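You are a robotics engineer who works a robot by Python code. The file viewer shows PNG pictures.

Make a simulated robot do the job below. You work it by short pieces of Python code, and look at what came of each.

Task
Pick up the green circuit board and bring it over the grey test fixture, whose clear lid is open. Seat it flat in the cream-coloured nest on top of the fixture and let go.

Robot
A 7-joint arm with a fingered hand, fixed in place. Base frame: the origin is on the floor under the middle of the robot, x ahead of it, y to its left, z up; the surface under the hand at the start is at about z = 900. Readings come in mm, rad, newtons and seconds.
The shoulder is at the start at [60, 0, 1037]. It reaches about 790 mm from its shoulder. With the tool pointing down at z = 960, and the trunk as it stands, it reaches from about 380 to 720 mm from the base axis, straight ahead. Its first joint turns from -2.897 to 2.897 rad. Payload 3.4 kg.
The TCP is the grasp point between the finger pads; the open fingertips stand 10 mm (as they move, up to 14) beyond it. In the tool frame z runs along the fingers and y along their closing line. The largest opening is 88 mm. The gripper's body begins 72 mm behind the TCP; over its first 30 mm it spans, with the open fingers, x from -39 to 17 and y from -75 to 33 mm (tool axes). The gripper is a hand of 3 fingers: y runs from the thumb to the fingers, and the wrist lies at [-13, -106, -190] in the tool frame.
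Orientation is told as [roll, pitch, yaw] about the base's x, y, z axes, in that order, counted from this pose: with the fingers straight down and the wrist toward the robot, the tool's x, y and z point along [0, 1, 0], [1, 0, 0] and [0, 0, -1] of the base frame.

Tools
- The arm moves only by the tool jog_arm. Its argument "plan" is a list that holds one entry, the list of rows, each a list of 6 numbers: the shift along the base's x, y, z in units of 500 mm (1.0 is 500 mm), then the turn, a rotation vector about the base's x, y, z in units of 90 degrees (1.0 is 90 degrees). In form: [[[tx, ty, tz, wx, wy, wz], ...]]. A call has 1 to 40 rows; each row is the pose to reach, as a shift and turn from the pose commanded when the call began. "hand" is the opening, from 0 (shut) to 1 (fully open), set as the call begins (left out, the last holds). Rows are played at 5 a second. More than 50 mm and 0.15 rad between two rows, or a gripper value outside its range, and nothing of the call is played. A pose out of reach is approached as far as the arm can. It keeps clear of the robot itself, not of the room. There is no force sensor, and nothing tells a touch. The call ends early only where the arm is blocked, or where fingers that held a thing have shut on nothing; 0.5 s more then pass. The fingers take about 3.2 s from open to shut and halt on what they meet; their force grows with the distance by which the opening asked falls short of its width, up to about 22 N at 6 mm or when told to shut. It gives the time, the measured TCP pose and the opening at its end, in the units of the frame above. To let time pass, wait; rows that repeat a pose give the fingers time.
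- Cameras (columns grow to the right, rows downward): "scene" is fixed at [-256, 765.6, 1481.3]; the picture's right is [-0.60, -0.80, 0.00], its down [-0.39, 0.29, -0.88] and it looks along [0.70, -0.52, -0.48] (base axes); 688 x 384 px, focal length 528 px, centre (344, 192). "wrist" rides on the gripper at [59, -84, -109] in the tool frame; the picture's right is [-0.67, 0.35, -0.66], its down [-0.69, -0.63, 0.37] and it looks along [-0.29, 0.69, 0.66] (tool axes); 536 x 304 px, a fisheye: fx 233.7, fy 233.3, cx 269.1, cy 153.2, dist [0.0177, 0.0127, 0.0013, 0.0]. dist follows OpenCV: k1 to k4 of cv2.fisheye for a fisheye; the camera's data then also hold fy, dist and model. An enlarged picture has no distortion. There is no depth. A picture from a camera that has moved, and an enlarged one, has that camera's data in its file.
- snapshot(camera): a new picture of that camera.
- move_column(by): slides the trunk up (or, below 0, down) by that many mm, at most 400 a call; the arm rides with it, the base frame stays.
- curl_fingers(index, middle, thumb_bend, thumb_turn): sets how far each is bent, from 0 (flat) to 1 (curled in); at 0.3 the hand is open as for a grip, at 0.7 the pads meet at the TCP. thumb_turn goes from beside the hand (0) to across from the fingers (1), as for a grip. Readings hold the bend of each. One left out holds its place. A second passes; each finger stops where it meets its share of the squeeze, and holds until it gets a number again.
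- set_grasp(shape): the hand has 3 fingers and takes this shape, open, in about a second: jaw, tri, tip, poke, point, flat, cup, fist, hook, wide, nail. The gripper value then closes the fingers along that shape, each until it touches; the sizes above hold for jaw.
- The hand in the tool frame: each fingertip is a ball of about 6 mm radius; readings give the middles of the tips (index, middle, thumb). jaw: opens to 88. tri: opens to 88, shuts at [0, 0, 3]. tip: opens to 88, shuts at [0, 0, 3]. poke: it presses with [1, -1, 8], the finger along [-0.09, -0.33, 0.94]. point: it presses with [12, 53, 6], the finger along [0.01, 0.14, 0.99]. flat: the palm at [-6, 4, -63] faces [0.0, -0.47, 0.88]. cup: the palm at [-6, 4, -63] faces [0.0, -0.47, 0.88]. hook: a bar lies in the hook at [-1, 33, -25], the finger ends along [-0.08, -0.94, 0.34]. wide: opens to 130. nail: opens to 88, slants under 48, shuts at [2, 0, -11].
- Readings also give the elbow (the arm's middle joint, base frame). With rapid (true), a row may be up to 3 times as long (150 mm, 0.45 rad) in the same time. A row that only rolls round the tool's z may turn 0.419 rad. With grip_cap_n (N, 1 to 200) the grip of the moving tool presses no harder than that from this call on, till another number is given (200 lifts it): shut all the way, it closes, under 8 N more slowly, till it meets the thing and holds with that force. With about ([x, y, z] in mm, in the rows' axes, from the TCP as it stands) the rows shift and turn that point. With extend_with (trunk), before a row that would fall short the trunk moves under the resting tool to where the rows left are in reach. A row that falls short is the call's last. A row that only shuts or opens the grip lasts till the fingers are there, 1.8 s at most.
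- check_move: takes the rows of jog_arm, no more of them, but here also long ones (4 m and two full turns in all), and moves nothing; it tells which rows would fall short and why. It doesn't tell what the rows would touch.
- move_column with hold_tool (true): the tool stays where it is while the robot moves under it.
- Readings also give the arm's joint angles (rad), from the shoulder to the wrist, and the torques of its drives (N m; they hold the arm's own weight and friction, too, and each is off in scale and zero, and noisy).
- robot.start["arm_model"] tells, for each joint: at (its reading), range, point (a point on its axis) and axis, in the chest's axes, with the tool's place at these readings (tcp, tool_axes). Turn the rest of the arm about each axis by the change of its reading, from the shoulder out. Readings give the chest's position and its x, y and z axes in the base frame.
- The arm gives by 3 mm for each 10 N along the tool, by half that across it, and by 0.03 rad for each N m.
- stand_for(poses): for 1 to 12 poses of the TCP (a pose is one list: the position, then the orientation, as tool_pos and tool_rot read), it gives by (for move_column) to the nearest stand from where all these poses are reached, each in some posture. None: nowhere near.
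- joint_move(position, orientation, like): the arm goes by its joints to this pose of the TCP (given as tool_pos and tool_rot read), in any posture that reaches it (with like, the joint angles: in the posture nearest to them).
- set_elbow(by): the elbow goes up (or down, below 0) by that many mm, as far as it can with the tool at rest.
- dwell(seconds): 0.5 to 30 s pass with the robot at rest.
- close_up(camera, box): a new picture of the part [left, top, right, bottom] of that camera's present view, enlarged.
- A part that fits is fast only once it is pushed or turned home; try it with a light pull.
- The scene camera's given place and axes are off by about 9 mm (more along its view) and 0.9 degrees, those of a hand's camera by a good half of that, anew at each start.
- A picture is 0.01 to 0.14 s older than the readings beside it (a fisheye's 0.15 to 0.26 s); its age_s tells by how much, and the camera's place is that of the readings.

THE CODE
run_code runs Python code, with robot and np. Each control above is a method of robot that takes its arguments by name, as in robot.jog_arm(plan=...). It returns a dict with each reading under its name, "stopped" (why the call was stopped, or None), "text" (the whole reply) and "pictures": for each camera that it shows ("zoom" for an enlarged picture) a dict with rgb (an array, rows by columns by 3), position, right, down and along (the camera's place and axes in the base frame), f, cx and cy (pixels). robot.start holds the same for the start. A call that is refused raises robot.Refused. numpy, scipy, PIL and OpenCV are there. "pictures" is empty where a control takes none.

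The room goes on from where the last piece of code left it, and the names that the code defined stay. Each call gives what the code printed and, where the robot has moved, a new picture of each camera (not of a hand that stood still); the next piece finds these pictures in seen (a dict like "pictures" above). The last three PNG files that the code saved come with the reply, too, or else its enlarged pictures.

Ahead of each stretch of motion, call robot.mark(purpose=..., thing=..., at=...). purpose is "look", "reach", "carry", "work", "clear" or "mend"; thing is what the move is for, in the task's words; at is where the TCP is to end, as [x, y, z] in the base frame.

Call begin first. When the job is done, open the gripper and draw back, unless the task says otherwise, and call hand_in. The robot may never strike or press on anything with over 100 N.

Request:
begin()

```text
The code runs in /workdir/runs/start0.
time: 0.0
tool_pos: [58.2, 401.1, 1208.0]
tool_rot: [-0.001, -0.002, 0.002]
gripper_width: 87.7
shape: jaw
bend: [0.3, 0.3, 0.3, 0.97]
fingertips: [[4.2, 49.2, 2.3], [-9.2, 49.9, 3.8], [-0.6, -49.9, 0.2]]
joint angles: [-1.717, 0.323, 0.183, 0.946, -0.744, 1.993, 1.62]
joint torques: [-0.7, -8.88, 1.13, -4.67, -0.49, 0.05, 0.05]
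elbow: [35.9, 105.4, 1273.0]
trunk travel left (down, up): [-510.0, 80.0]
chest position: [-1.4, 1.4, 1035.4]
chest axes: [[1.0, 0.0002, 0.0011], [-0.0002, 1.0, -0.0012], [-0.0011, 0.0012, 1.0]]
at 0 s; pictures: scene, wrist
```

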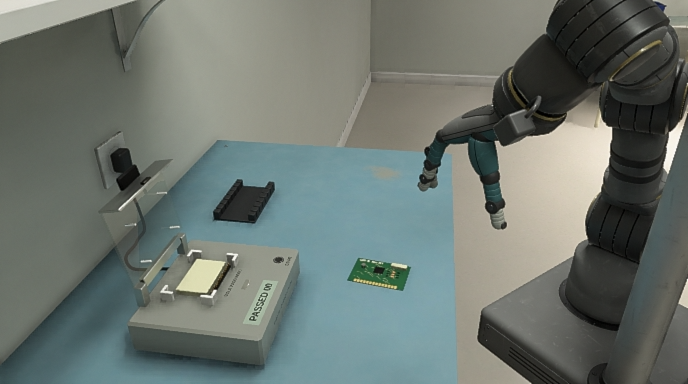

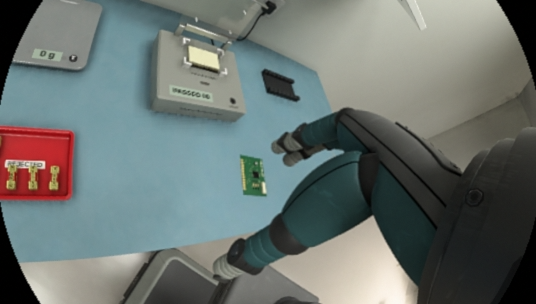

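```python
from PIL import Image
import cv2
print(robot.start.keys())
for k,v in robot.start['pictures'].items():
    print(k,{a:b for a,b in v.items() if a!='rgb'})
print(robot.start['arm_model'])
def save(p,name):
    Image.fromarray(p['rgb']).save(name)
zb=robot.close_up(camera='scene',box=[330,240,430,305])['pictures']['zoom']
zf=robot.close_up(camera='scene',box=[140,225,260,320])['pictures']['zoom']
zF=robot.close_up(camera='scene',box=[80,140,320,380])['pictures']['zoom']
for p in (zb,zf,zF): print(p['rgb'].shape,{a:b for a,b in p.items() if a!='rgb'})
```

```text
dict_keys(['stopped', 'text', 'time', 'tool_pos', 'tool_rot', 'gripper_width', 'shape', 'bend', 'fingertips', 'joint angles', 'joint torques', 'elbow', 'trunk travel left (down, up)', 'chest position', 'chest axes', 'pictures', 'arm_model'])
scene {'position': array([-256. ,  765.6, 1481.3]), 'right': array([-0.5952, -0.8036,  0.    ]), 'down': array([-0.3888,  0.288 , -0.8751]), 'along': array([ 0.7033, -0.5209, -0.4839]), 'f': 527.5, 'cx': 344.0, 'cy': 192.0, 'age_s': 0.088}
wrist {'position': array([ -24.3,  460.1, 1317.6]), 'right': array([ 0.3483, -0.6692,  0.6565]), 'down': array([-0.6289, -0.6861, -0.3657]), 'along': array([ 0.6951, -0.2856, -0.6598]), 'f': 233.7, 'cx': 269.1, 'cy': 153.2, 'fy': 233.3, 'dist': array([0.0177, 0.0127, 0.0013, 0.    ]), 'model': 'fisheye', 'age_s': 0.234}
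{'at': [-1.71705, 0.32271, 0.18361, 0.94544, -0.74351, 1.99386, 1.61967], 'range': [[-2.86234, 2.86234], [-1.46608, 2.05949], [-2.56563, 2.56563], [0.03491, 2.56563], [-2.86234, 2.86234], [-2.00713, 2.00713], [-3.00197, 3.00197]], 'point': [[60.9, -1.1, -153.2], [61.1, -1.3, 0.3], [57.6, 23.2, 74.4], [38.5, 110.8, 236.7], [15.4, 192.0, 299.5], [-44.4, 384.1, 363.6], [-2.4, 384.3, 307.7]], 'axis': [[-0.0011, 0.0012, -1.0], [-0.9893, -0.1457, 0.0009], [-0.0452, 0.3126, 0.9488], [-0.9474, -0.3146, 0.0585], [-0.2833, 0.9097, 0.3037], [-0.7981, -0.0481, -0.6006], [0.6012, 0.0026, -0.7991]], 'slides': [False, False, False, False, False, False, False], 'tcp': [61.3, 397.4, 173.7], 'tool_axes': [[-0.0009, 1.0, 0.0026], [1.0, 0.0009, -0.0008], [-0.0008, 0.0026, -1.0]]}
(384, 688, 3) {'position': array([-256. ,  765.6, 1481.3]), 'right': array([-0.5952, -0.8036,  0.    ]), 'down': array([-0.3888,  0.288 , -0.8751]), 'along': array([ 0.7033, -0.5209, -0.4839]), 'f': 3116.4, 'cx': 131.3, 'cy': -283.6, 'age_s': 0.088}
(384, 688, 3) {'position': array([-256. ,  765.6, 1481.3]), 'right': array([-0.5952, -0.8036,  0.    ]), 'down': array([-0.3888,  0.288 , -0.8751]), 'along': array([ 0.7033, -0.5209, -0.4839]), 'f': 2132.3, 'cx': 926.1, 'cy': -133.4, 'age_s': 0.088}
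(384, 688, 3) {'position': array([-256. ,  765.6, 1481.3]), 'right': array([-0.5952, -0.8036,  0.    ]), 'down': array([-0.3888,  0.288 , -0.8751]), 'along': array([ 0.7033, -0.5209, -0.4839]), 'f': 844.0, 'cx': 550.4, 'cy': 83.2, 'age_s': 0.088}
at 0 s; pictures: 002_zoom.png, 003_zoom.png, 004_zoom.png
```

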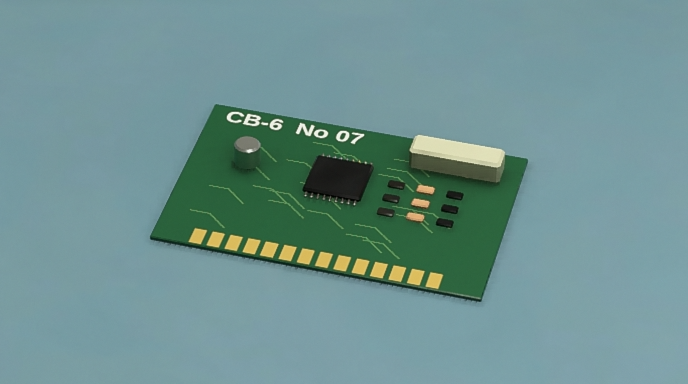

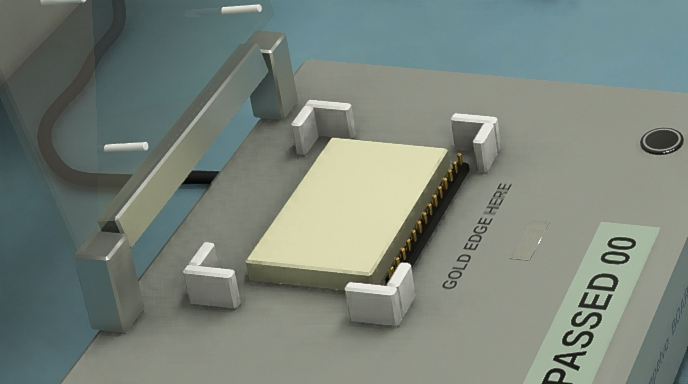

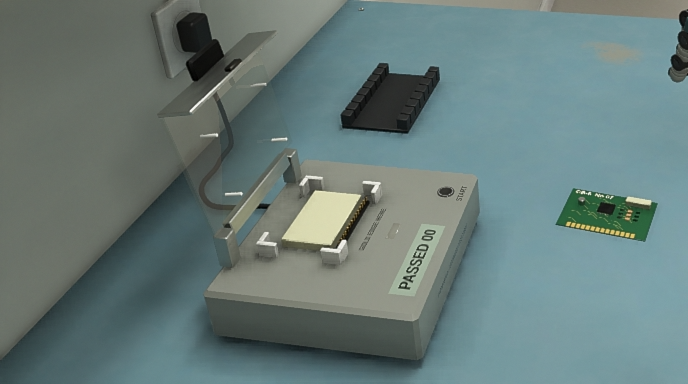

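```python
wb=robot.close_up(camera='wrist',box=[215,145,295,205])['pictures']['zoom']
wf=robot.close_up(camera='wrist',box=[160,20,250,90])['pictures']['zoom']
wF=robot.close_up(camera='wrist',box=[120,0,290,135])['pictures']['zoom']
for p in (wb,wf,wF): print(p['rgb'].shape,{a:b for a,b in p.items() if a!='rgb'})
```

```text
(536, 536, 3) {'position': array([ -24.3,  460.1, 1317.6]), 'right': array([ 0.3483, -0.6692,  0.6565]), 'down': array([-0.6289, -0.6861, -0.3657]), 'along': array([ 0.6951, -0.2856, -0.6598]), 'f': 1521.7, 'cx': 363.7, 'cy': 120.6, 'age_s': 0.234}
(536, 536, 3) {'position': array([ -24.3,  460.1, 1317.6]), 'right': array([ 0.3483, -0.6692,  0.6565]), 'down': array([-0.6289, -0.6861, -0.3657]), 'along': array([ 0.6951, -0.2856, -0.6598]), 'f': 1115.8, 'cx': 629.2, 'cy': 807.7, 'age_s': 0.234}
(536, 536, 3) {'position': array([ -24.3,  460.1, 1317.6]), 'right': array([ 0.3483, -0.6692,  0.6565]), 'down': array([-0.6289, -0.6861, -0.3657]), 'along': array([ 0.6951, -0.2856, -0.6598]), 'f': 550.8, 'cx': 478.6, 'cy': 535.7, 'age_s': 0.234}
at 0 s; pictures: 005_zoom.png, 006_zoom.png, 007_zoom.png
```

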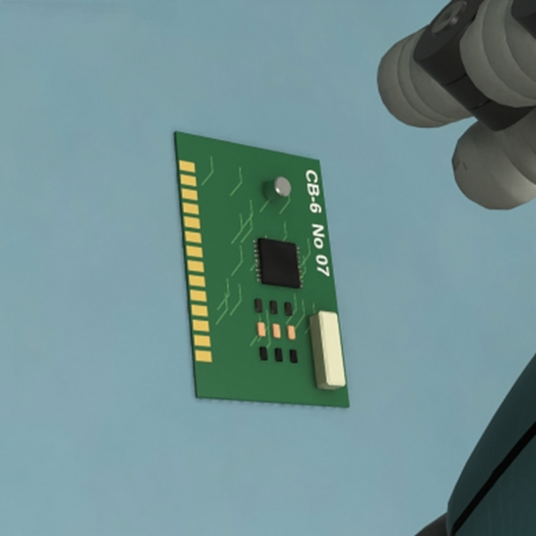

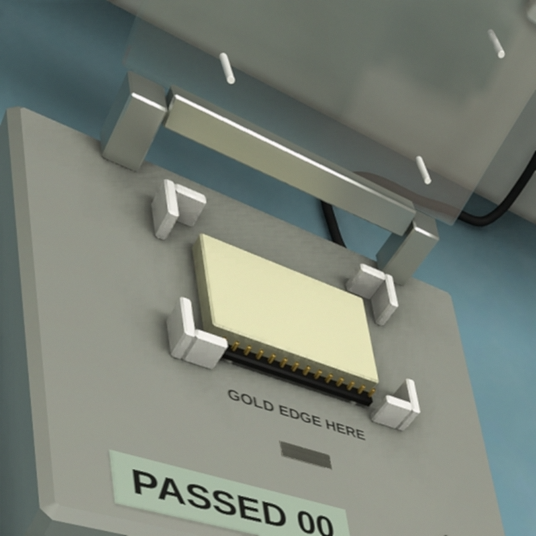

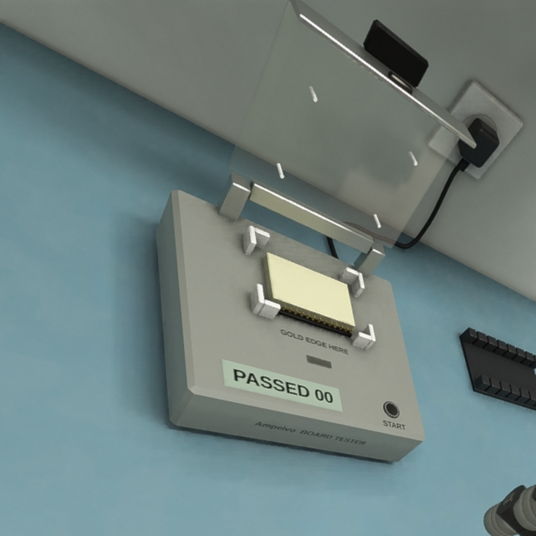

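```python
np.set_printoptions(precision=2,suppress=True)
def ray(p,u,v):
    if p.get('model')=='fisheye':
        K=np.array([[p['f'],0,p['cx']],[0,p['fy'],p['cy']],[0,0,1.]])
        x,y=cv2.fisheye.undistortPoints(np.array([[[u,v]]],float),K,np.array(p['dist'],float))[0,0]
    else:
        x,y=(u-p['cx'])/p['f'],(v-p['cy'])/p['f']
    d=x*p['right']+y*p['down']+p['along']
    return np.array(p['position']),d/np.linalg.norm(d)
def onz(p,u,v,z):
    o,d=ray(p,u,v); return o+d*(z-o[2])/d[2]
def tri(*obs):
    A=np.zeros((3,3));b=np.zeros(3);R=[]
    for p,u,v in obs:
        o,d=ray(p,u,v);M=np.eye(3)-np.outer(d,d);A+=M;b+=M@o;R.append((o,M))
    X=np.linalg.solve(A,b)
    return X,[round(float(np.linalg.norm(M@(X-o))),2) for o,M in R]
def proj(p,X):
    d=np.array(X)-p['position']; x,y,z=d@p['right'],d@p['down'],d@p['along']
    if p.get('model')=='fisheye':
        r=np.hypot(x,y);th=np.arctan2(r,z);k=p['dist'];td=th*(1+k[0]*th**2+k[1]*th**4+k[2]*th**6)
        return np.array([p['cx']+p['f']*td*x/r,p['cy']+p['fy']*td*y/r])
    return np.array([p['cx']+p['f']*x/z,p['cy']+p['f']*y/z])
# board corners: gold-left(CB side), gold-right, conn corner, CB corner
bs=[(151,237),(481,297.5),(528,158),(216,104)]
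bw=[(175,131),(196,397),(349.5,406),(319,160)]
B=[]
for s,w in zip(bs,bw):
    X,e=tri((zb,*s),(wb,*w));B.append(X);print(X,e,onz(zb,*s,901.6),onz(wb,*w,901.6))
for z in (901.6,):
  for p,c in ((zb,bs),(wb,bw)):
    P=np.array([onz(p,*q,z) for q in c]);print([np.linalg.norm(P[i]-P[(i+1)%4]) for i in range(4)],[np.degrees(np.arctan2(*(P[(i+1)%4]-P[i])[1::-1])) for i in range(4)],P.mean(0))
# nest top corners: back-left(+y), front-left, front-right, back-right
ns=[(247,261),(372,274),(447,149),(331,138)]
nw=[(202,234),(215,325),(378,382),(364,298)]
N=[]
for s,w in zip(ns,nw):
    X,e=tri((zf,*s),(wf,*w));N.append(X);print(X,e)
N=np.array(N);print([np.linalg.norm(N[i]-N[(i+1)%4]) for i in range(4)],[np.degrees(np.arctan2(*(N[(i+1)%4]-N[i])[1::-1])) for i in range(4)],N.mean(0))
```

```text
[295.3  355.09 941.89] [5.85, 5.85] [327.84 325.95 901.6 ] [337.95 344.14 901.6 ]
[223.88 299.87 940.54] [7.14, 7.14] [249.29 266.26 901.6 ] [258.29 284.82 901.6 ]
[254.74 254.8  949.02] [7.55, 7.55] [289.88 210.24 901.6 ] [300.73 229.   901.6 ]
[324.65 309.2  950.15] [5.73, 5.73] [368.71 269.83 901.6 ] [379.64 288.69 901.6 ]
[np.float64(98.65485521238537), np.float64(69.18898163896583), np.float64(98.82283890631041), np.float64(69.4222230078172)] [np.float64(-142.77407420020273), np.float64(-54.07369973815957), np.float64(37.088580788011676), np.float64(126.06910568012331)] [308.93 268.07 901.6 ]
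[np.float64(99.31464631968316), np.float64(70.11850790701496), np.float64(98.93695015132087), np.float64(69.37246562196746)] [np.float64(-143.32323760306375), np.float64(-52.75375861952893), np.float64(37.107222219071865), np.float64(126.93810591731618)] [319.15 286.67 901.6 ]
[370.06 604.67 992.1 ] [2.57, 2.57]
[336.18 572.18 993.07] [2.9, 2.9]
[382.77 520.54 996.83] [2.6, 2.6]
[418.11 552.35 995.21] [2.7, 2.7]
[np.float64(46.944042554778086), np.float64(69.65879731801397), np.float64(47.5708470824938), np.float64(71.10765039725537)] [np.float64(-136.2009911571404), np.float64(-47.94564765949518), np.float64(41.99333069468867), np.float64(132.56328788471424)] [376.78 562.43 994.3 ]
at 0 s; pictures: none, as the robot has not moved
```

```python
zh=robot.close_up(camera='scene',box=[400,140,530,240])['pictures']['zoom']
wh=robot.close_up(camera='wrist',box=[255,115,325,185])['pictures']['zoom']
wt=robot.close_up(camera='wrist',box=[200,225,280,300])['pictures']['zoom']
from scipy.spatial.transform import Rotation as Rot
R0=np.array([[0,1,0],[1,0,0],[0,0,-1.]]).T
def Rtool(rpy): return Rot.from_euler('xyz',rpy).as_matrix()@R0
s=robot.start
Rt=Rtool(s['tool_rot']);tp=np.array(s['tool_pos'])
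for t in s['fingertips']:
    X=tp+Rt@np.array(t);print(X,proj(zh,X),proj(wh,X),proj(wt,X))
print(zh['f'],wh['f'],wt['f'])
w0=s['pictures']['wrist']
print(Rt.T@(w0['position']-tp),Rt.T@w0['right'],Rt.T@w0['down'],Rt.T@w0['along'])
```

```text
[ 107.4   405.4  1205.79] [136.48 185.88] [194.58 250.61] [ 516.97 -430.45]
[ 108.13  392.   1204.31] [168.67 176.23] [269.2  338.58] [ 570.91 -366.85]
[   8.3  400.4 1207.7] [421.82 325.14] [-216.27 1234.24] [219.96 280.64]
2025.7 1741.7 1259.1
[  59.06  -82.16 -109.82] [-0.67  0.35 -0.66] [-0.68 -0.63  0.37] [-0.29  0.69  0.66]
at 0 s; pictures: 008_zoom.png, 009_zoom.png, 010_zoom.png
```

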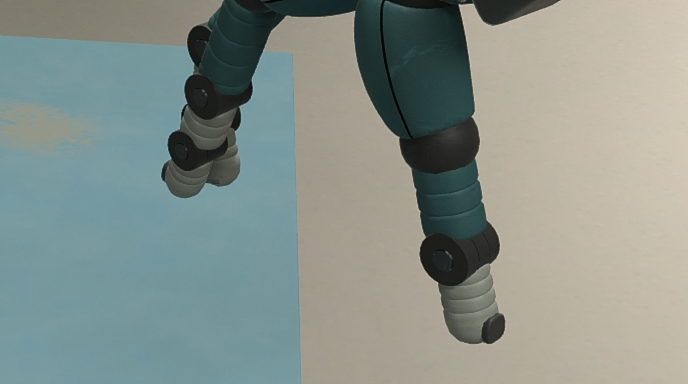

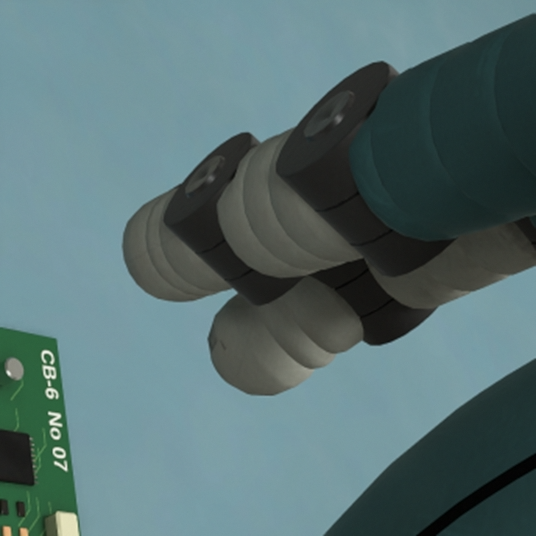

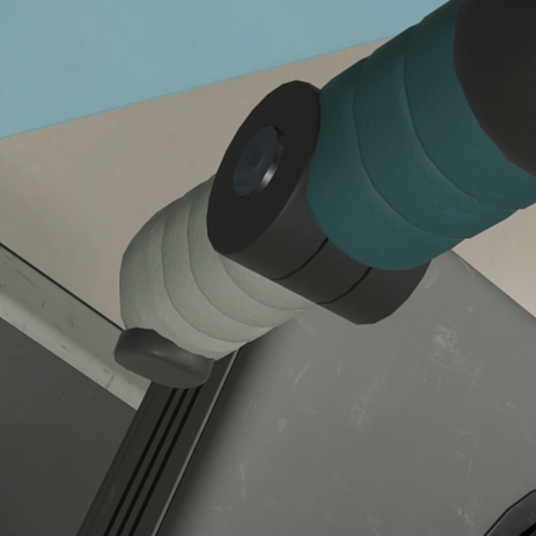

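```python
from scipy.optimize import least_squares
def tag(p,cam,st):
    p['cam']=cam;p['tp']=np.array(st['tool_pos']);p['Rt']=Rtool(st['tool_rot']);return p
for p in (zb,zf,zF,zh): tag(p,'scene',s)
for p in (wb,wf,wF,wh,wt): tag(p,'wrist',s)
def corr(p,c):
    # c: 6 params in camera frame (mm, rad)
    Rc=np.array([p['right'],p['down'],p['along']]).T
    q=dict(p);q['position']=p['position']+Rc@c[:3]
    Rn=Rc@Rot.from_rotvec(c[3:]).as_matrix()
    q['right'],q['down'],q['along']=Rn.T
    return q
OBS=[] # (pic,name,u,v,sigma px)
KNOWN={}
for i in range(4):
    OBS+= [(zb,f'b{i}',*bs[i],1.5),(wb,f'b{i}',*bw[i],1.5),(zf,f'n{i}',*ns[i],2.5),(wf,f'n{i}',*nw[i],2.5)]
for i,t in enumerate(s['fingertips']): KNOWN[f't0_{i}']=tp+Rt@np.array(t)
OBS+=[(zh,'t0_0',186,177,4),(zh,'t0_1',220,166,4),(zh,'t0_2',470,318,4),(wh,'t0_0',180,245,10),(wh,'t0_1',263,340,10),(wt,'t0_2',190,290,15)]
# fixture features
OBS+=[(zf,'start',662,140,2),(wF,'start',391,409,1.5)]
def solve(zprior=(901.6,3),verbose=True):
    names=sorted({o[1] for o in OBS if o[1] not in KNOWN})
    X0=[]
    for n in names:
        ob=[(o[0],o[2],o[3]) for o in OBS if o[1]==n]
        X0.append(tri(*ob)[0])
    x0=np.concatenate([np.zeros(12),np.ravel(X0)])
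    def unpack(x):
        return {'scene':x[:6],'wrist':x[6:12]},{**KNOWN,**{n:x[12+3*i:15+3*i] for i,n in enumerate(names)}}
    def res(x):
        C,P=unpack(x);r=[]
        for p,n,u,v,sg in OBS:
            r+=list((proj(corr(p,C[p['cam']]),P[n])-[u,v])/sg)
        r+=list(C['scene']/[6,6,10,.01,.01,.01]);r+=list(C['wrist']/[3,3,5,.006,.006,.006])
        zb_=np.array([P[f'b{i}'][2] for i in range(4)]);r+=list((zb_-zb_.mean())/.1);r.append((zb_.mean()-zprior[0])/zprior[1])
        zn=np.array([P[f'n{i}'][2] for i in range(4)]);r+=list((zn-zn.mean())/.1)
        return np.array(r)
    sol=least_squares(res,x0,x_scale='jac');C,P=unpack(sol.x)
    sd=np.sqrt(np.diag(np.linalg.inv(sol.jac.T@sol.jac)))
    if verbose:
        print('cost',sol.cost,len(sol.fun)-len(x0))
        for k in C: print(k,C[k][:3],np.degrees(C[k][3:]))
        for i,n in enumerate(names): print(n,P[n],sd[12+3*i:15+3*i])
        for j,o in enumerate(OBS):
            if np.abs(sol.fun[2*j:2*j+2]).max()>2: print('res',o[0]['cam'],o[1:],sol.fun[2*j:2*j+2]*o[4])
    return C,P
def quad(P,k):
    Q=np.array([P[f'{k}{i}'] for i in range(4)])
    print(k,np.array([np.linalg.norm(Q[i]-Q[(i+1)%4]) for i in range(4)]),np.array([np.degrees(np.arctan2(*(Q[(i+1)%4]-Q[i])[1::-1])) for i in range(4)]),Q.mean(0))
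    return Q
C,P=solve();quad(P,'b');quad(P,'n')
print(robot.stand_for(poses=[[317,285,990,0,0,-0.93],[317,285,910,0,0,-0.93],[385,565,975,0,0,0.73],[385,565,1050,0,0,0.73]])['text'])
```

```text
cost 4.521710226803069 30
scene [-4.01  3.41 -1.5 ] [ 0.11 -0.98 -0.03]
wrist [ 1.81 -0.09  1.81] [-0.12 -0.14 -0.02]
b0 [337.46 343.17 901.39] [3.48 2.35 2.8 ]
b1 [258.67 283.51 901.4 ] [2.92 2.51 2.8 ]
b2 [300.4  228.04 901.4 ] [3.31 2.93 2.8 ]
b3 [378.99 287.85 901.39] [3.88 2.72 2.8 ]
n0 [403.38 614.55 967.87] [4.51 2.48 3.33]
n1 [368.57 579.92 967.87] [4.12 2.26 3.33]
n2 [423.75 524.69 967.87] [4.69 2.29 3.33]
n3 [459.32 559.13 967.87] [5.09 2.44 3.33]
start [386.63 447.49 961.05] [5.06 2.48 3.96]
b [98.83 69.41 98.76 69.17] [-142.87  -53.04   37.27  126.9 ] [318.88 285.64 901.4 ]
n [49.11 78.07 49.51 78.74] [-135.15  -45.02   44.07  135.27] [413.75 569.57 967.87]
by: None
at 0 s; pictures: scene, wrist
```

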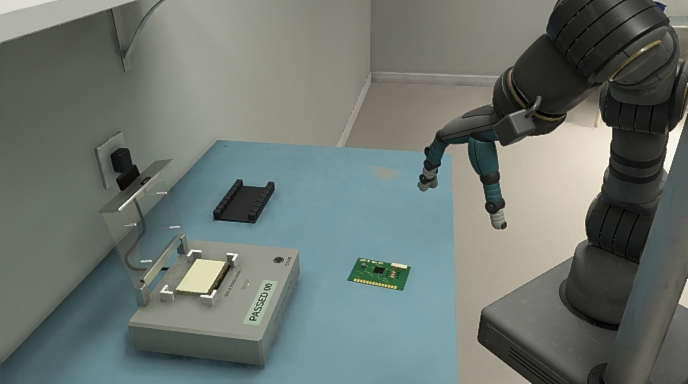

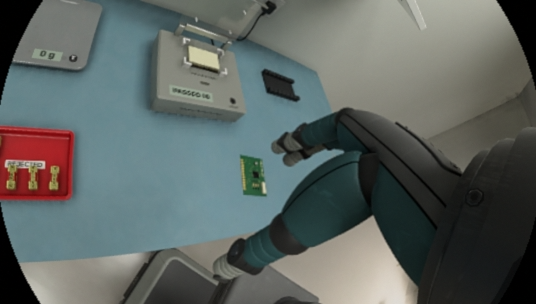

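```python
for yaw in (-53,37,127,-143):
    for z in (910,990):
        print('board',yaw,z,robot.stand_for(poses=[[319,286,z,0,0,np.radians(yaw)]])['text'])
for yaw in (44.7,134.7,-135.3,-45.3):
    for z in (975,1030):
        print('nest',yaw,z,robot.stand_for(poses=[[414,570,z,0,0,np.radians(yaw)]])['text'])
```

```text
board -53 910 by: 0.0
board -53 990 by: 0.0
board 37 910 by: 0.0
board 37 990 by: 0.0
board 127 910 by: 0.0
board 127 990 by: 0.0
board -143 910 by: 0.0
board -143 990 by: 0.0
nest 44.7 975 by: None
nest 44.7 1030 by: None
nest 134.7 975 by: None
nest 134.7 1030 by: None
nest -135.3 975 by: None
nest -135.3 1030 by: None
nest -45.3 975 by: None
nest -45.3 1030 by: None
at 0 s; pictures: scene, wrist
```

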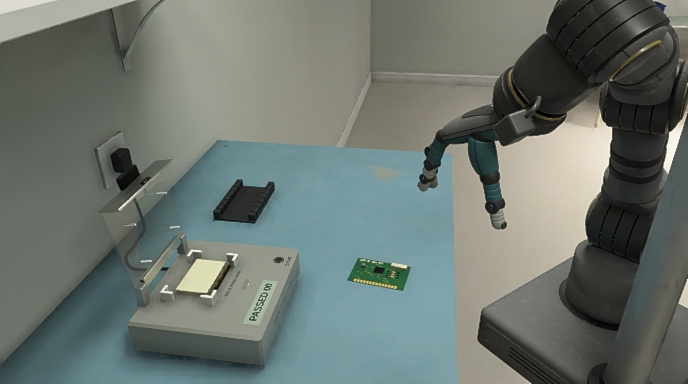

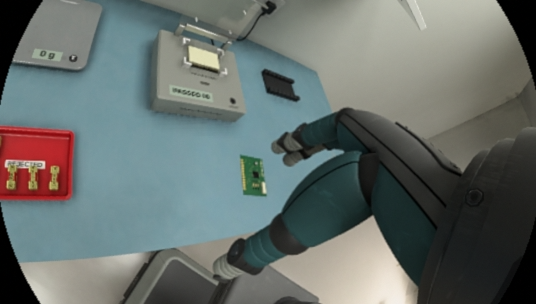

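```python
am=robot.start['arm_model']
q0=np.array(am['at']);pts=np.array(am['point']);axs=np.array(am['axis']);rng=np.array(am['range'])
def fk(q,chest=np.array(s['chest position']),full=False):
    R=np.eye(3);t=np.zeros(3);J=[]
    for i in range(7):
        J.append(R@pts[i]+t)
        Ri=Rot.from_rotvec(axs[i]/np.linalg.norm(axs[i])*(q[i]-q0[i])).as_matrix()
        t=t+R@(pts[i]-Ri@pts[i]);R=R@Ri
    Ac=np.array(s['chest axes']).T
    p=chest+Ac@(R@np.array(am['tcp'])+t);Rr=Ac@R@np.array(am['tool_axes']).T
    if full: return p,Rr,chest+np.array(J)@Ac.T
    return p,Rr
print(fk(q0))
for e in (0.035,0.1,0.2,0.3,0.4,0.5,0.7):
    q=q0.copy();q[3]=e;p,Rr,J=fk(q,full=True);print(e,np.linalg.norm(J[5]-J[1]),Rr.T@(J[5]-p))
def rpy_of(R): return Rot.from_matrix(R@R0.T).as_euler('xyz')
def Rgoal(yaw,lean=0,roll=0): return Rot.from_euler('xyz',np.radians([roll,-lean,yaw])).as_matrix()@R0
print(Rgoal(0,10))
for lean in (1,2,3,4,6,8,10):
    print(lean,[robot.stand_for(poses=[[414,570,z,*rpy_of(Rgoal(44.7,lean))]])['text'] for z in (975,1000,1030)])
```

```text
(array([  59.63,  399.02, 1208.69]), array([[-0.,  1.,  0.],
       [ 1.,  0.,  0.],
       [ 0.,  0., -1.]]))
0.035 572.1164344358732 [ -12.71 -105.86 -189.85]
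0.1 573.7191571856798 [ -12.71 -105.86 -189.85]
0.2 575.0102889947397 [ -12.71 -105.86 -189.85]
0.3 574.8750347362314 [ -12.71 -105.86 -189.85]
0.4 573.3137402043469 [ -12.71 -105.86 -189.85]
0.5 570.3303969192051 [ -12.71 -105.86 -189.85]
0.7 560.1317069474488 [ -12.71 -105.86 -189.85]
[[ 0.    0.98  0.17]
 [ 1.    0.    0.  ]
 [ 0.    0.17 -0.98]]
1 ['by: None', 'by: None', 'by: None']
2 ['by: None', 'by: None', 'by: None']
3 ['by: None', 'by: None', 'by: None']
4 ['by: None', 'by: None', 'by: None']
6 ['by: None', 'by: None', 'by: None']
8 ['by: None', 'by: None', 'by: None']
10 ['by: 0.0', 'by: None', 'by: None']
at 0 s; pictures: scene, wrist
```

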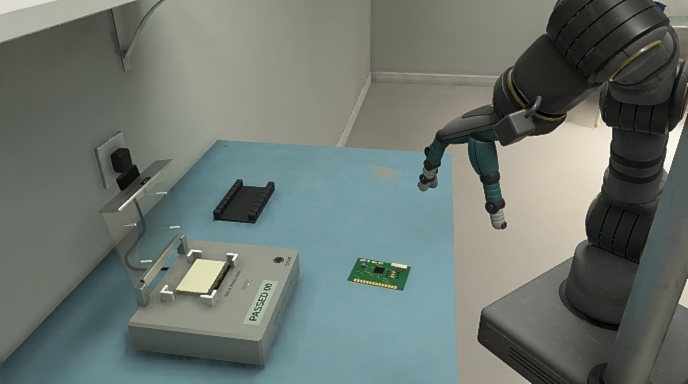

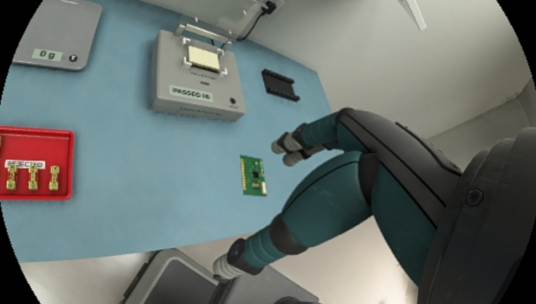

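```python
Wt=np.array([-12.71,-105.86,-189.85])
sh=fk(q0,full=True)[2][1];print(sh)
for lean in (0,2,4,6,8,10):
    print(lean,[[round(float(np.linalg.norm(np.array([414,570,z])+Rgoal(44.7,lean)@Wt-sh-[0,0,dz])),1) for z in (975,1000,1030)] for dz in (0,80)])
def row(p,R,p0,Rc): return [*((np.array(p)-p0)/500),*(Rot.from_matrix(R@Rc.T).as_rotvec()/(np.pi/2))]
for lean in (0,4,8):
    r=robot.check_move(plan=[[row([319,286,990],Rgoal(-53,lean),tp,Rt),row([319,286,910],Rgoal(-53,lean),tp,Rt),row([340,400,1020],Rgoal(0,lean),tp,Rt),row([414,570,1000],Rgoal(44.7,lean),tp,Rt),row([414,570,975],Rgoal(44.7,lean),tp,Rt)]])
    print(lean,r['text'])
```

```text
[  59.7     0.11 1035.77]
0 [[579.8, 585.9, 594.5], [567.4, 570.1, 574.8]]
2 [[572.8, 578.8, 587.3], [560.7, 563.3, 567.8]]
4 [[565.8, 571.7, 580.1], [554.2, 556.7, 561.0]]
6 [[559.0, 564.8, 573.1], [547.9, 550.1, 554.3]]
8 [[552.3, 557.9, 566.1], [541.7, 543.8, 547.8]]
10 [[545.7, 551.2, 559.2], [535.7, 537.6, 541.4]]
0 would fall short: row 4, 5 (row 4: the arm is stretched; short by 11.0 mm and 0.035 rad; the last pose is in reach with the trunk moved by 50.0 mm; with extend_with the robot looks for a place from which the rows are in reach)
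fingertips at the last pose, as now bent (base frame): [[447.0, 606.0, 975.0], [458.0, 597.0, 974.0], [380.0, 533.0, 976.0]]
4 every row is in reach
fingertips at the last pose, as now bent (base frame): [[447.0, 606.0, 978.0], [458.0, 597.0, 977.0], [380.0, 533.0, 972.0]]
8 every row is in reach
fingertips at the last pose, as now bent (base frame): [[447.0, 606.0, 981.0], [458.0, 597.0, 981.0], [381.0, 533.0, 969.0]]
at 0 s; pictures: scene, wrist
```

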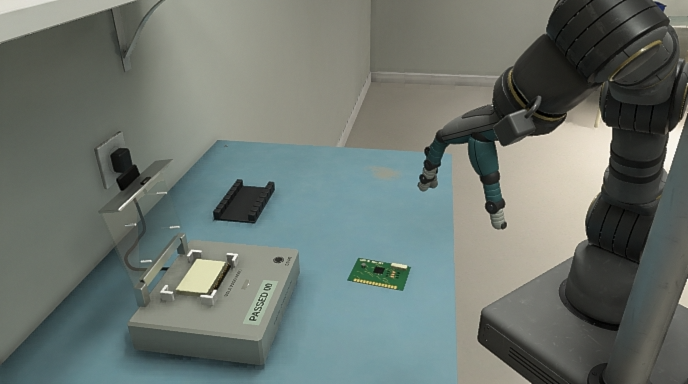

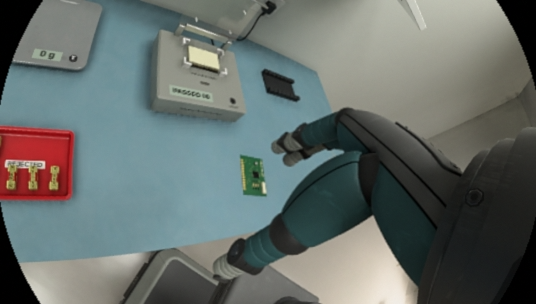

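```python
cmd={'p':tp.copy(),'R':Rgoal(0)}
def ease(t): return 0.5-0.5*np.cos(np.pi*t)
def rows_to(p,R,n):
    d=np.array(p,float)-cmd['p'];w=Rot.from_matrix(R@cmd['R'].T).as_rotvec()
    return [[*map(float,d*ease((i+1)/n)/500),*map(float,w*ease((i+1)/n)/(np.pi/2))] for i in range(n)]
def show(r):
    for k in ('stopped','time','tool_pos','tool_rot','gripper_width','bend','fingertips','joint angles','joint torques','chest position'): print(k,r.get(k))
    print('tips base',(np.array(r['tool_pos'])+np.array(r['fingertips'])@Rtool(r['tool_rot']).T).round(1).tolist())
LOG=[]
def go(p,R,n,**kw):
    global st
    r=robot.jog_arm(plan=[rows_to(p,R,n)],**kw)
    cmd['p']=np.array(p,float);cmd['R']=R;st=r;LOG.append((cmd['p'].copy(),R,r));show(r)
    return r
tgt=[319,286,975]
print(robot.check_move(plan=[rows_to(tgt,Rgoal(-53,1.5),14)])['text'])
robot.mark(purpose='reach',thing='green circuit board',at=[319,286,912])
r=go(tgt,Rgoal(-53,1.5),14,hand=0.87)
print(r['text'])
```

```text
every row is in reach
fingertips at the last pose, as now bent (base frame): [[354.0, 248.0, 976.0], [344.0, 239.0, 975.0], [291.0, 324.0, 974.0]]
stopped None
time 4.2
tool_pos [320.5, 284.3, 977.2]
tool_rot [0.0, -0.028, -0.92]
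gripper_width 78.6
bend [0.35, 0.35, 0.33, 0.98]
fingertips [[4.4, 43.4, 3.3], [-9.3, 43.8, 3.2], [0.1, -44.9, 3.6]]
joint angles [-1.225, 0.325, -0.145, 1.714, -0.562, 1.445, 2.171]
joint torques [-0.44, -9.41, 0.35, -4.66, -0.48, 0.25, 0.03]
chest position [-1.3, 1.2, 1036.6]
tips base [[350.3, 252.4, 975.1], [339.7, 243.8, 975.2], [293.4, 320.0, 972.3]]
time: 4.2
tool_pos: [320.5, 284.3, 977.2]
tool_rot: [0.0, -0.028, -0.92]
gripper_width: 78.6
shape: jaw
bend: [0.35, 0.35, 0.33, 0.98]
fingertips: [[4.4, 43.4, 3.3], [-9.3, 43.8, 3.2], [0.1, -44.9, 3.6]]
joint angles: [-1.225, 0.325, -0.145, 1.714, -0.562, 1.445, 2.171]
joint torques: [-0.44, -9.41, 0.35, -4.66, -0.48, 0.25, 0.03]
elbow: [106.4, 106.0, 1274.3]
joints allow a turn about the tool's z of: [1.571, -1.571]
trunk travel left (down, up): [-510.0, 80.0]
chest position: [-1.3, 1.2, 1036.6]
chest axes: [[1.0, 0.0, 0.0006], [0.0, 1.0, -0.0012], [-0.0006, 0.0012, 1.0]]
at 4 s; pictures: scene, wrist
```

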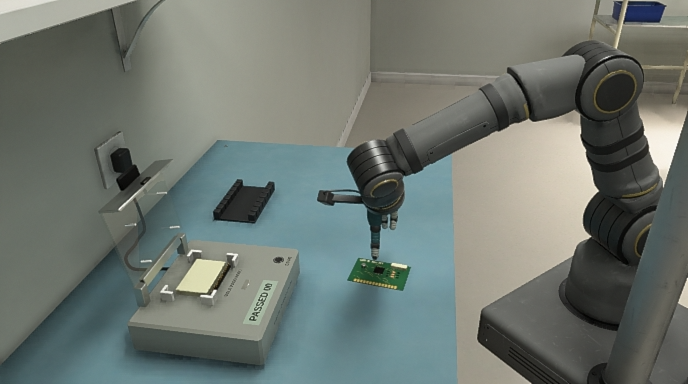

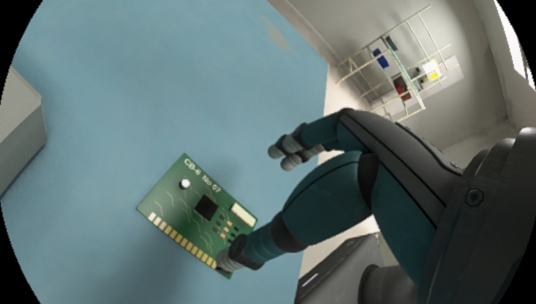

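```python
def cu(cam,box):
    r=robot.close_up(camera=cam,box=box);p=r['pictures']['zoom'];return tag(p,cam,st)
st1=st
wb1=cu('wrist',[125,145,270,290])
zh1=cu('scene',[335,200,440,295])
wh1=cu('wrist',[255,115,325,185])
for p in (wb1,): print({a:b for a,b in p.items() if a!='rgb'})
print(wb1['Rt'].T@(wb1['position']-wb1['tp']),wb1['Rt'].T@wb1['right']*100,wb1['Rt'].T@wb1['along']*100)
print(wb['Rt'].T@(wb['position']-wb['tp']),wb['Rt'].T@wb['right']*100,wb['Rt'].T@wb['along']*100)
for i in range(4): print(proj(corr(wb1,C['wrist']),P[f'b{i}']))
for t in st['fingertips']:
    X=wb1['tp']+wb1['Rt']@np.array(t);print(X,proj(corr(zh1,C['scene']),X),proj(corr(wh1,C['wrist']),X),proj(corr(wb1,C['wrist']),X))
```

```text
{'position': array([ 315.8,  390.5, 1082.2]), 'right': array([-0.33, -0.67,  0.67]), 'down': array([-0.92,  0.08, -0.38]), 'along': array([ 0.21, -0.74, -0.64]), 'f': 666.0, 'cx': 533.0, 'cy': 27.7, 'age_s': 0.239, 'cam': 'wrist', 'tp': array([320.5, 284.3, 977.2]), 'Rt': array([[ 0.8 ,  0.61,  0.02],
       [ 0.61, -0.8 , -0.02],
       [-0.  ,  0.03, -1.  ]])}
[  60.6   -84.37 -107.4 ] [-67.01  34.81 -65.55] [-28.5   69.48  66.03]
[  59.06  -82.16 -109.82] [-67.06  34.83 -65.51] [-28.63  69.32  66.15]
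[111.81 225.  ]
[419.07 443.32]
[510.5  231.25]
[290.29  37.55]
[350.34 252.38 975.12] [330.6   98.89] [188.23 277.34] [563.99  21.71]
[339.68 243.76 975.23] [361.28 102.91] [277.17 365.62] [597.99  55.47]
[293.45 319.99 972.34] [290.83 218.13] [-192.71 1148.65] [418.32 354.89]
at 4 s; pictures: 059_zoom.png, 060_zoom.png, 061_zoom.png
```

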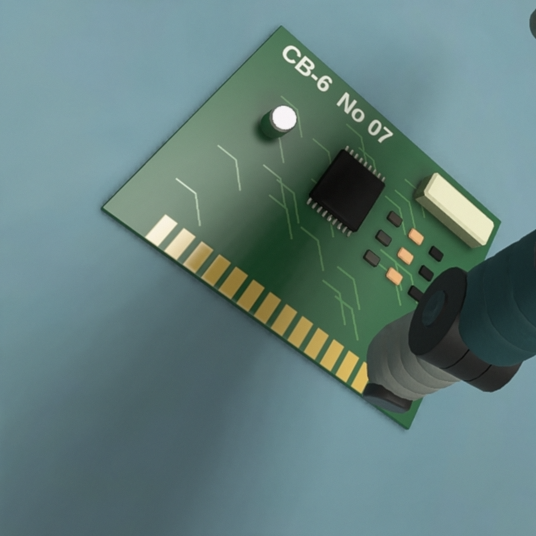

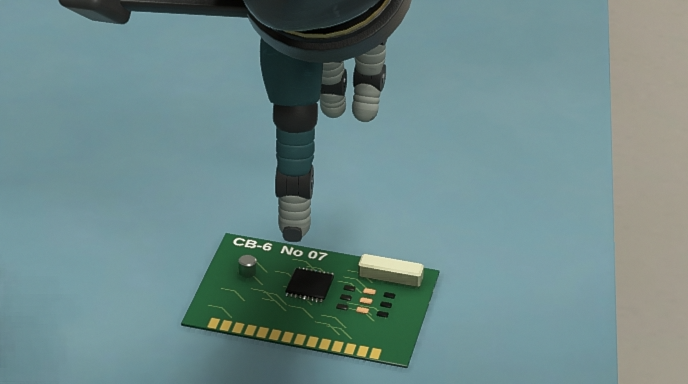

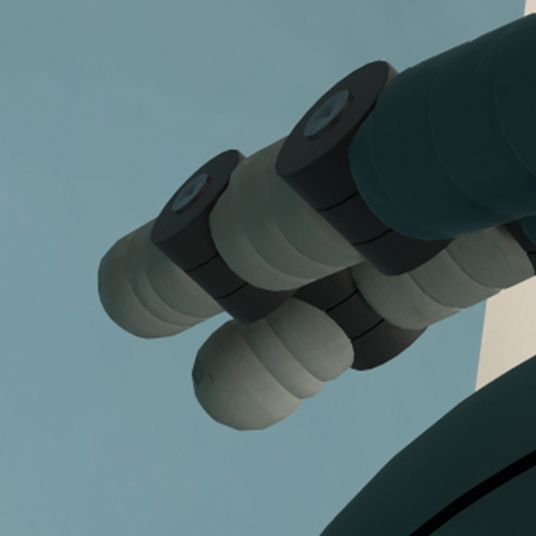

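```python
from scipy.ndimage import map_coordinates,gaussian_filter
r=robot.snapshot(camera='wrist');print(r['text']);print(r.keys())
print(fk(np.array(st['joint angles']),np.array(st['chest position']))[0])
def crop(p,c,h=20,sc=8,marks=()):
    im=Image.fromarray(p['rgb']);x0,y0=int(c[0])-h,int(c[1])-h
    a=np.array(im.crop((x0,y0,x0+2*h,y0+2*h)).resize((2*h*sc,2*h*sc),Image.BICUBIC))
    for m in marks:
        cv2.drawMarker(a,(int((m[0]-x0+.5)*sc),int((m[1]-y0+.5)*sc)),(255,0,0),cv2.MARKER_CROSS,12,1)
    return a
bw1=[(102,207.5),(408,429),(501,221.5),(282,26)]
rowsim=[]
for p,c in ((zb,bs),(wb,bw),(wb1,bw1)):
    rowsim.append(np.hstack([crop(p,q,16,8,[q]) for q in c]))
Image.fromarray(np.vstack(rowsim)).save('c.png')
```

```text
taken
dict_keys(['stopped', 'text', 'taken', 'pictures'])
[321.44 282.97 977.48]
at 4 s; pictures: c.png
```

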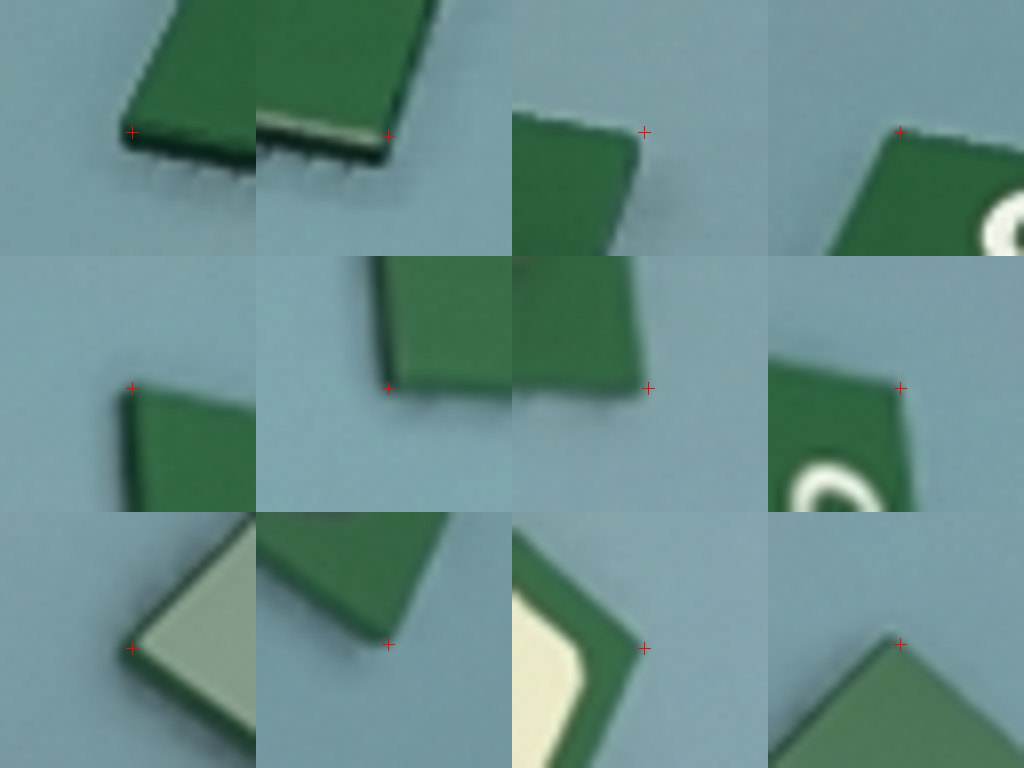

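```python
bs=np.array([(150,236.3),(480,298.2),(527.5,158.3),(215,103.5)])+.5
bw=np.array([(175.3,131),(197,397.7),(349,407),(319,160)])+.5
bw1=np.array([(102.6,206.6),(408,428),(501,221.5),(281.2,25)])+.5
for p in (wb,wf,wF,wh,wt,zb,zf,zF,zh): p['stop']=0
for p in (wb1,wh1,zh1): p['stop']=1
STOPS={0:s,1:st1}
OBS=[]
for i in range(4):
    OBS+= [(zb,f'b{i}',*bs[i],1),(wb,f'b{i}',*bw[i],1),(wb1,f'b{i}',*bw1[i],1),(zf,f'n{i}',*ns[i],2.5),(wf,f'n{i}',*nw[i],2.5)]
OBS+=[(zf,'start',662,140,2),(wF,'start',391,409,1.5)]
OBS+=[(zh,'t0_0',186,177,3),(zh,'t0_1',220,166,3),(zh,'t0_2',470,318,3),(wh,'t0_0',180,245,6),(wh,'t0_1',263,340,6),(wt,'t0_2',192,290,10)]
OBS+=[(zh1,'t1_0',333,105,2),(zh1,'t1_1',365,109,2),(zh1,'t1_2',294,222,2),(wh1,'t1_0',155,281,6),(wh1,'t1_1',248,374,6),(wb1,'t1_2',404,362,6)]
def solve(zprior=(901.6,5),verbose=True):
    names=sorted({o[1] for o in OBS})
    X0=[]
    for n in names:
        if n[0]=='t' and '_' in n:
            k,i=map(int,n[1:].split('_'));S=STOPS[k];X0.append(np.array(S['tool_pos'])+Rtool(S['tool_rot'])@np.array(S['fingertips'][i]))
        else: X0.append(tri(*[(o[0],o[2],o[3]) for o in OBS if o[1]==n])[0])
    ks=sorted(STOPS);o0=12+6*len(ks)
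    x0=np.concatenate([np.zeros(o0),np.ravel(X0)])
    def unpack(x):
        C={'scene':x[:6],'wrist':x[6:12]}
        for j,k in enumerate(ks): C[k]=x[12+6*j:18+6*j]
        return C,{n:x[o0+3*i:o0+3+3*i] for i,n in enumerate(names)}
    def res(x):
        C,P=unpack(x);r=[];cache={}
        for p,n,u,v,sg in OBS:
            if id(p) not in cache: cache[id(p)]=cc(p,C)
            r+=list((proj(cache[id(p)],P[n])-[u,v])/sg)
        r+=list(C['scene']/[6,6,10,.01,.01,.01]);r+=list(C['wrist']/[3,3,5,.006,.006,.006])
        for k in ks: r+=list(C[k]/[.7,.7,.7,.002,.002,.002])
        for n,X in zip(names,X0):
            if n[0]=='t' and '_' in n: r+=list((P[n]-X)/1.5)
        zb_=np.array([P[f'b{i}'][2] for i in range(4)]);r+=list((zb_-zb_.mean())/.1);r.append((zb_.mean()-zprior[0])/zprior[1])
        zn=np.array([P[f'n{i}'][2] for i in range(4)]);r+=list((zn-zn.mean())/.1)
        return np.array(r)
    sol=least_squares(res,x0,x_scale='jac');C,P=unpack(sol.x)
    sd=np.sqrt(np.diag(np.linalg.inv(sol.jac.T@sol.jac)))
    if verbose:
        print('cost',sol.cost,len(sol.fun)-len(x0))
        for k in C: print(k,C[k][:3],np.degrees(C[k][3:]))
        for i,n in enumerate(names): print(n,P[n],sd[o0+3*i:o0+3+3*i],(P[n]-X0[i]) if n[0]=='t' else '')
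        for j,o in enumerate(OBS):
            if np.abs(sol.fun[2*j:2*j+2]).max()>2: print('res',o[0]['cam'],o[1:],sol.fun[2*j:2*j+2]*o[4])
    return C,P
def cc(p,C_=None):
    C_=C if C_ is None else C_
    c=C_[p['cam']]
    if p['cam']=='wrist' and p.get('stop') in C_: c=c+C_[p['stop']]
    return corr(p,c)
C,P=solve();quad(P,'b');quad(P,'n')
```

```text
cost 6.296871074036471 50
scene [-3.54  3.78 -3.9 ] [ 0.25 -1.08  0.09]
wrist [ 2.93 -0.02  1.81] [ 0.06 -0.02  0.05]
0 [-0.36 -0.01  0.11] [ 0.01 -0.03  0.02]
1 [ 0.52  0.01 -0.07] [ 0.    0.03 -0.01]
b0 [342.28 341.82 899.7 ] [1.   1.03 1.11] 
b1 [262.43 281.96 899.7 ] [0.84 0.96 1.11] 
b2 [304.21 226.2  899.71] [0.88 1.02 1.11] 
b3 [384.2  286.13 899.7 ] [1.09 1.07 1.12] 
n0 [407.03 615.4  968.09] [3.2  1.85 2.3 ] 
n1 [371.88 580.56 968.09] [2.88 1.68 2.3 ] 
n2 [427.53 525.06 968.09] [3.18 1.6  2.3 ] 
n3 [463.48 559.69 968.09] [3.5  1.74 2.3 ] 
start [390.1  447.47 961.17] [4.   1.88 3.3 ] 
t0_0 [ 107.8   405.37 1206.73] [1.12 0.91 1.02] [ 0.4  -0.03  0.94]
t0_1 [ 108.42  391.22 1205.49] [1.11 0.94 1.02] [ 0.3  -0.78  1.18]
t0_2 [   8.83  400.53 1207.54] [1.   1.06 1.14] [ 0.53  0.13 -0.16]
t1_0 [350.74 252.68 974.08] [0.91 1.09 1.03] [ 0.4   0.3  -1.04]
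t1_1 [339.56 243.77 974.21] [0.89 1.08 1.02] [-0.12  0.01 -1.01]
t1_2 [293.07 320.4  972.38] [0.9  1.   1.04] [-0.38  0.41  0.04]
b [99.79 69.68 99.95 69.71] [-143.14  -53.16   36.84  126.97] [323.28 284.03 899.7 ]
n [49.49 78.6  49.92 79.31] [-135.25  -44.92   43.93  135.38] [417.48 570.18 968.09]
at 4 s; pictures: none, as the robot has not moved
```

```python
cmd['p']=cmd['p']+[1.8,-1.2,1.5]
robot.mark(purpose='reach',thing='green circuit board',at=[323.3,284,908])
r=go([323.3,284.0,919],Rgoal(-53.2,0.5),6,hand=0.83)
st2=st;STOPS[2]=st
wb2=cu('wrist',[135,80,335,280]);zh2=cu('scene',[335,235,435,305]);
for p in (wb2,zh2): p['stop']=2
print(wb2['position']-wb2['Rt']@[59,-84,-109])
for i in range(4): print(proj(cc(wb2),P[f'b{i}']))
for t in st['fingertips']:
    X=wb2['tp']+wb2['Rt']@np.array(t);print(X,proj(cc(zh2),X),proj(cc(wb2),X))
```

```text
stopped None
time 6.0
tool_pos [322.4, 283.5, 919.8]
tool_rot [0.003, -0.013, -0.927]
gripper_width 73.1
bend [0.37, 0.37, 0.37, 0.98]
fingertips [[4.7, 41.7, 2.8], [-8.8, 42.9, 3.4], [-0.2, -42.6, 2.5]]
joint angles [-1.211, 0.412, -0.143, 1.787, -0.559, 1.295, 2.251]
joint torques [-0.62, -8.92, 0.38, -4.71, -0.39, 0.24, 0.06]
chest position [-1.3, 1.2, 1036.6]
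tips base [[351.2, 252.9, 917.6], [341.1, 243.9, 916.9], [296.7, 317.4, 916.7]]
[324.04 282.87 919.62]
[ 89.2  289.87]
[378.32 510.09]
[438.44 314.95]
[243.69 126.16]
[351.22 252.95 917.56] [335.79  92.38] [381.91 189.75]
[341.14 243.88 916.93] [375.95  98.61] [407.67 214.77]
[296.7  317.43 916.75] [286.44 248.02] [273.65 439.73]
at 6 s; pictures: scene, wrist, 064_zoom.png, 065_zoom.png
```

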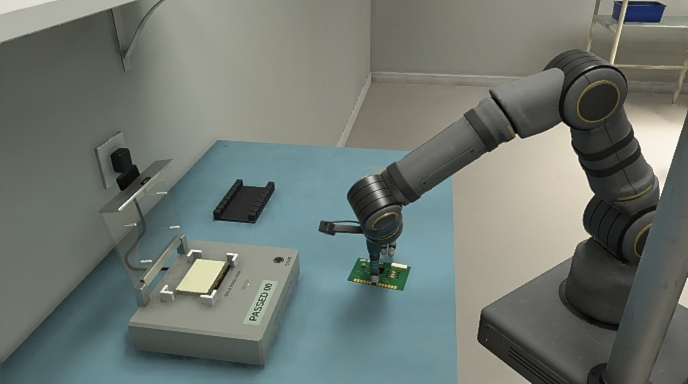

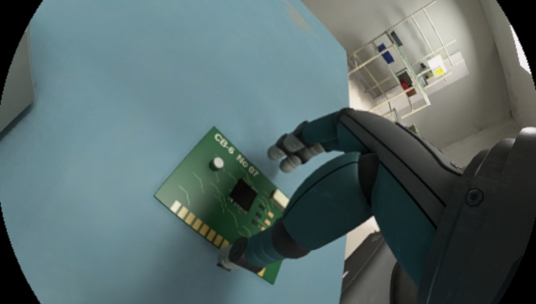

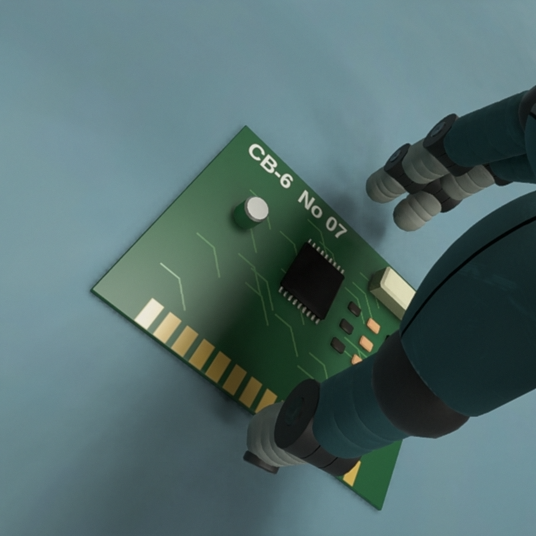

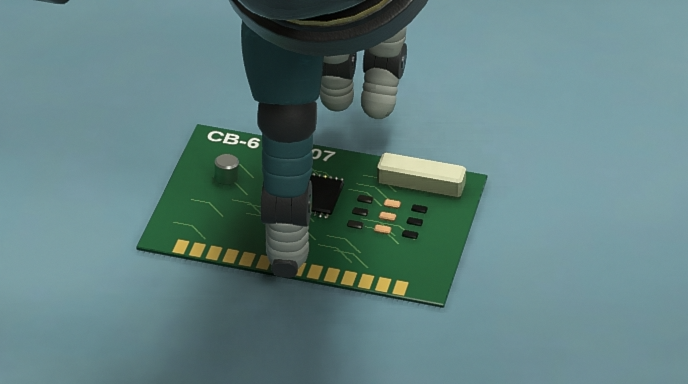

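```python
bw2=[(91.5,289),(381,509.5),None,(246,125)]
for i in (0,1,3): OBS.append((wb2,f'b{i}',bw2[i][0]+.5,bw2[i][1]+.5,1))
OBS+=[(zh2,'t2_0',337,95,1.5),(zh2,'t2_1',378,102,1.5),(zh2,'t2_2',287,254,2),(wb2,'t2_0',382,187,2),(wb2,'t2_1',409,215,2),(wb2,'t2_2',272,440,4)]
C,P=solve();Bq=quad(P,'b');quad(P,'n')
Rb=Rgoal(-53.15)
for i in range(3): print(Rb.T@(P[f't2_{i}']-Bq.mean(0)))
wt2=cu('wrist',[205,228,265,284]);wh2=cu('wrist',[258,122,318,182])
Image.fromarray(np.hstack([crop(zh2,(355,90),60,4),crop(zh2,(287,240),60,4)])).save('c.png')
Image.fromarray(np.hstack([wt2['rgb'],wh2['rgb']])).save('d.png')
```

```text
cost 8.25642000397915 68
scene [-2.85  4.36 -2.57] [ 0.31 -1.13  0.05]
wrist [2.86 0.08 1.45] [ 0.08  0.01 -0.03]
0 [-0.34 -0.08  0.25] [ 0.02 -0.03  0.01]
1 [ 0.76 -0.04 -0.24] [-0.    0.05 -0.03]
2 [-0.26  0.12  0.01] [-0.01 -0.02  0.01]
b0 [341.8  342.1  900.94] [0.75 0.78 0.79] 
b1 [262.28 282.27 900.93] [0.65 0.73 0.78] 
b2 [304.02 226.67 900.95] [0.68 0.77 0.79] 
b3 [383.66 286.57 900.95] [0.81 0.81 0.79] 
n0 [405.53 615.16 969.36] [3.   1.57 2.1 ] 
n1 [370.55 580.39 969.36] [2.71 1.42 2.1 ] 
n2 [426.19 525.12 969.36] [3.01 1.36 2.1 ] 
n3 [461.98 559.69 969.36] [3.3  1.47 2.1 ] 
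start [389.05 447.7  962.44] [3.9  1.72 3.17] 
t0_0 [ 107.83  405.41 1206.84] [1.1  0.88 1.  ] [0.43 0.02 1.05]
t0_1 [ 108.49  391.24 1205.6 ] [1.1  0.92 1.  ] [ 0.36 -0.75  1.29]
t0_2 [   8.88  400.55 1207.66] [0.95 1.04 1.13] [ 0.57  0.15 -0.04]
t1_0 [350.69 252.71 974.54] [0.82 1.03 0.96] [ 0.35  0.33 -0.58]
t1_1 [339.51 243.83 974.72] [0.8  1.02 0.94] [-0.17  0.06 -0.51]
t1_2 [293.   320.44 972.89] [0.83 0.9  0.98] [-0.45  0.45  0.55]
t2_0 [351.74 252.36 916.97] [0.83 0.92 0.92] [ 0.52 -0.59 -0.59]
t2_1 [340.79 243.53 916.59] [0.8  0.91 0.9 ] [-0.35 -0.35 -0.34]
t2_2 [296.31 317.61 915.8 ] [0.79 0.86 0.94] [-0.39  0.19 -0.94]
b [99.52 69.52 99.65 69.54] [-143.04  -53.1    36.95  127.01] [322.94 284.4  900.94]
n [49.32 78.43 49.75 79.14] [-135.18  -44.81   44.01  135.5 ] [416.06 570.09 969.36]
[  3.82  42.91 -16.03]
[-10.23  43.41 -15.65]
[ -1.4  -42.55 -14.86]
at 6 s; pictures: c.png, d.png
```

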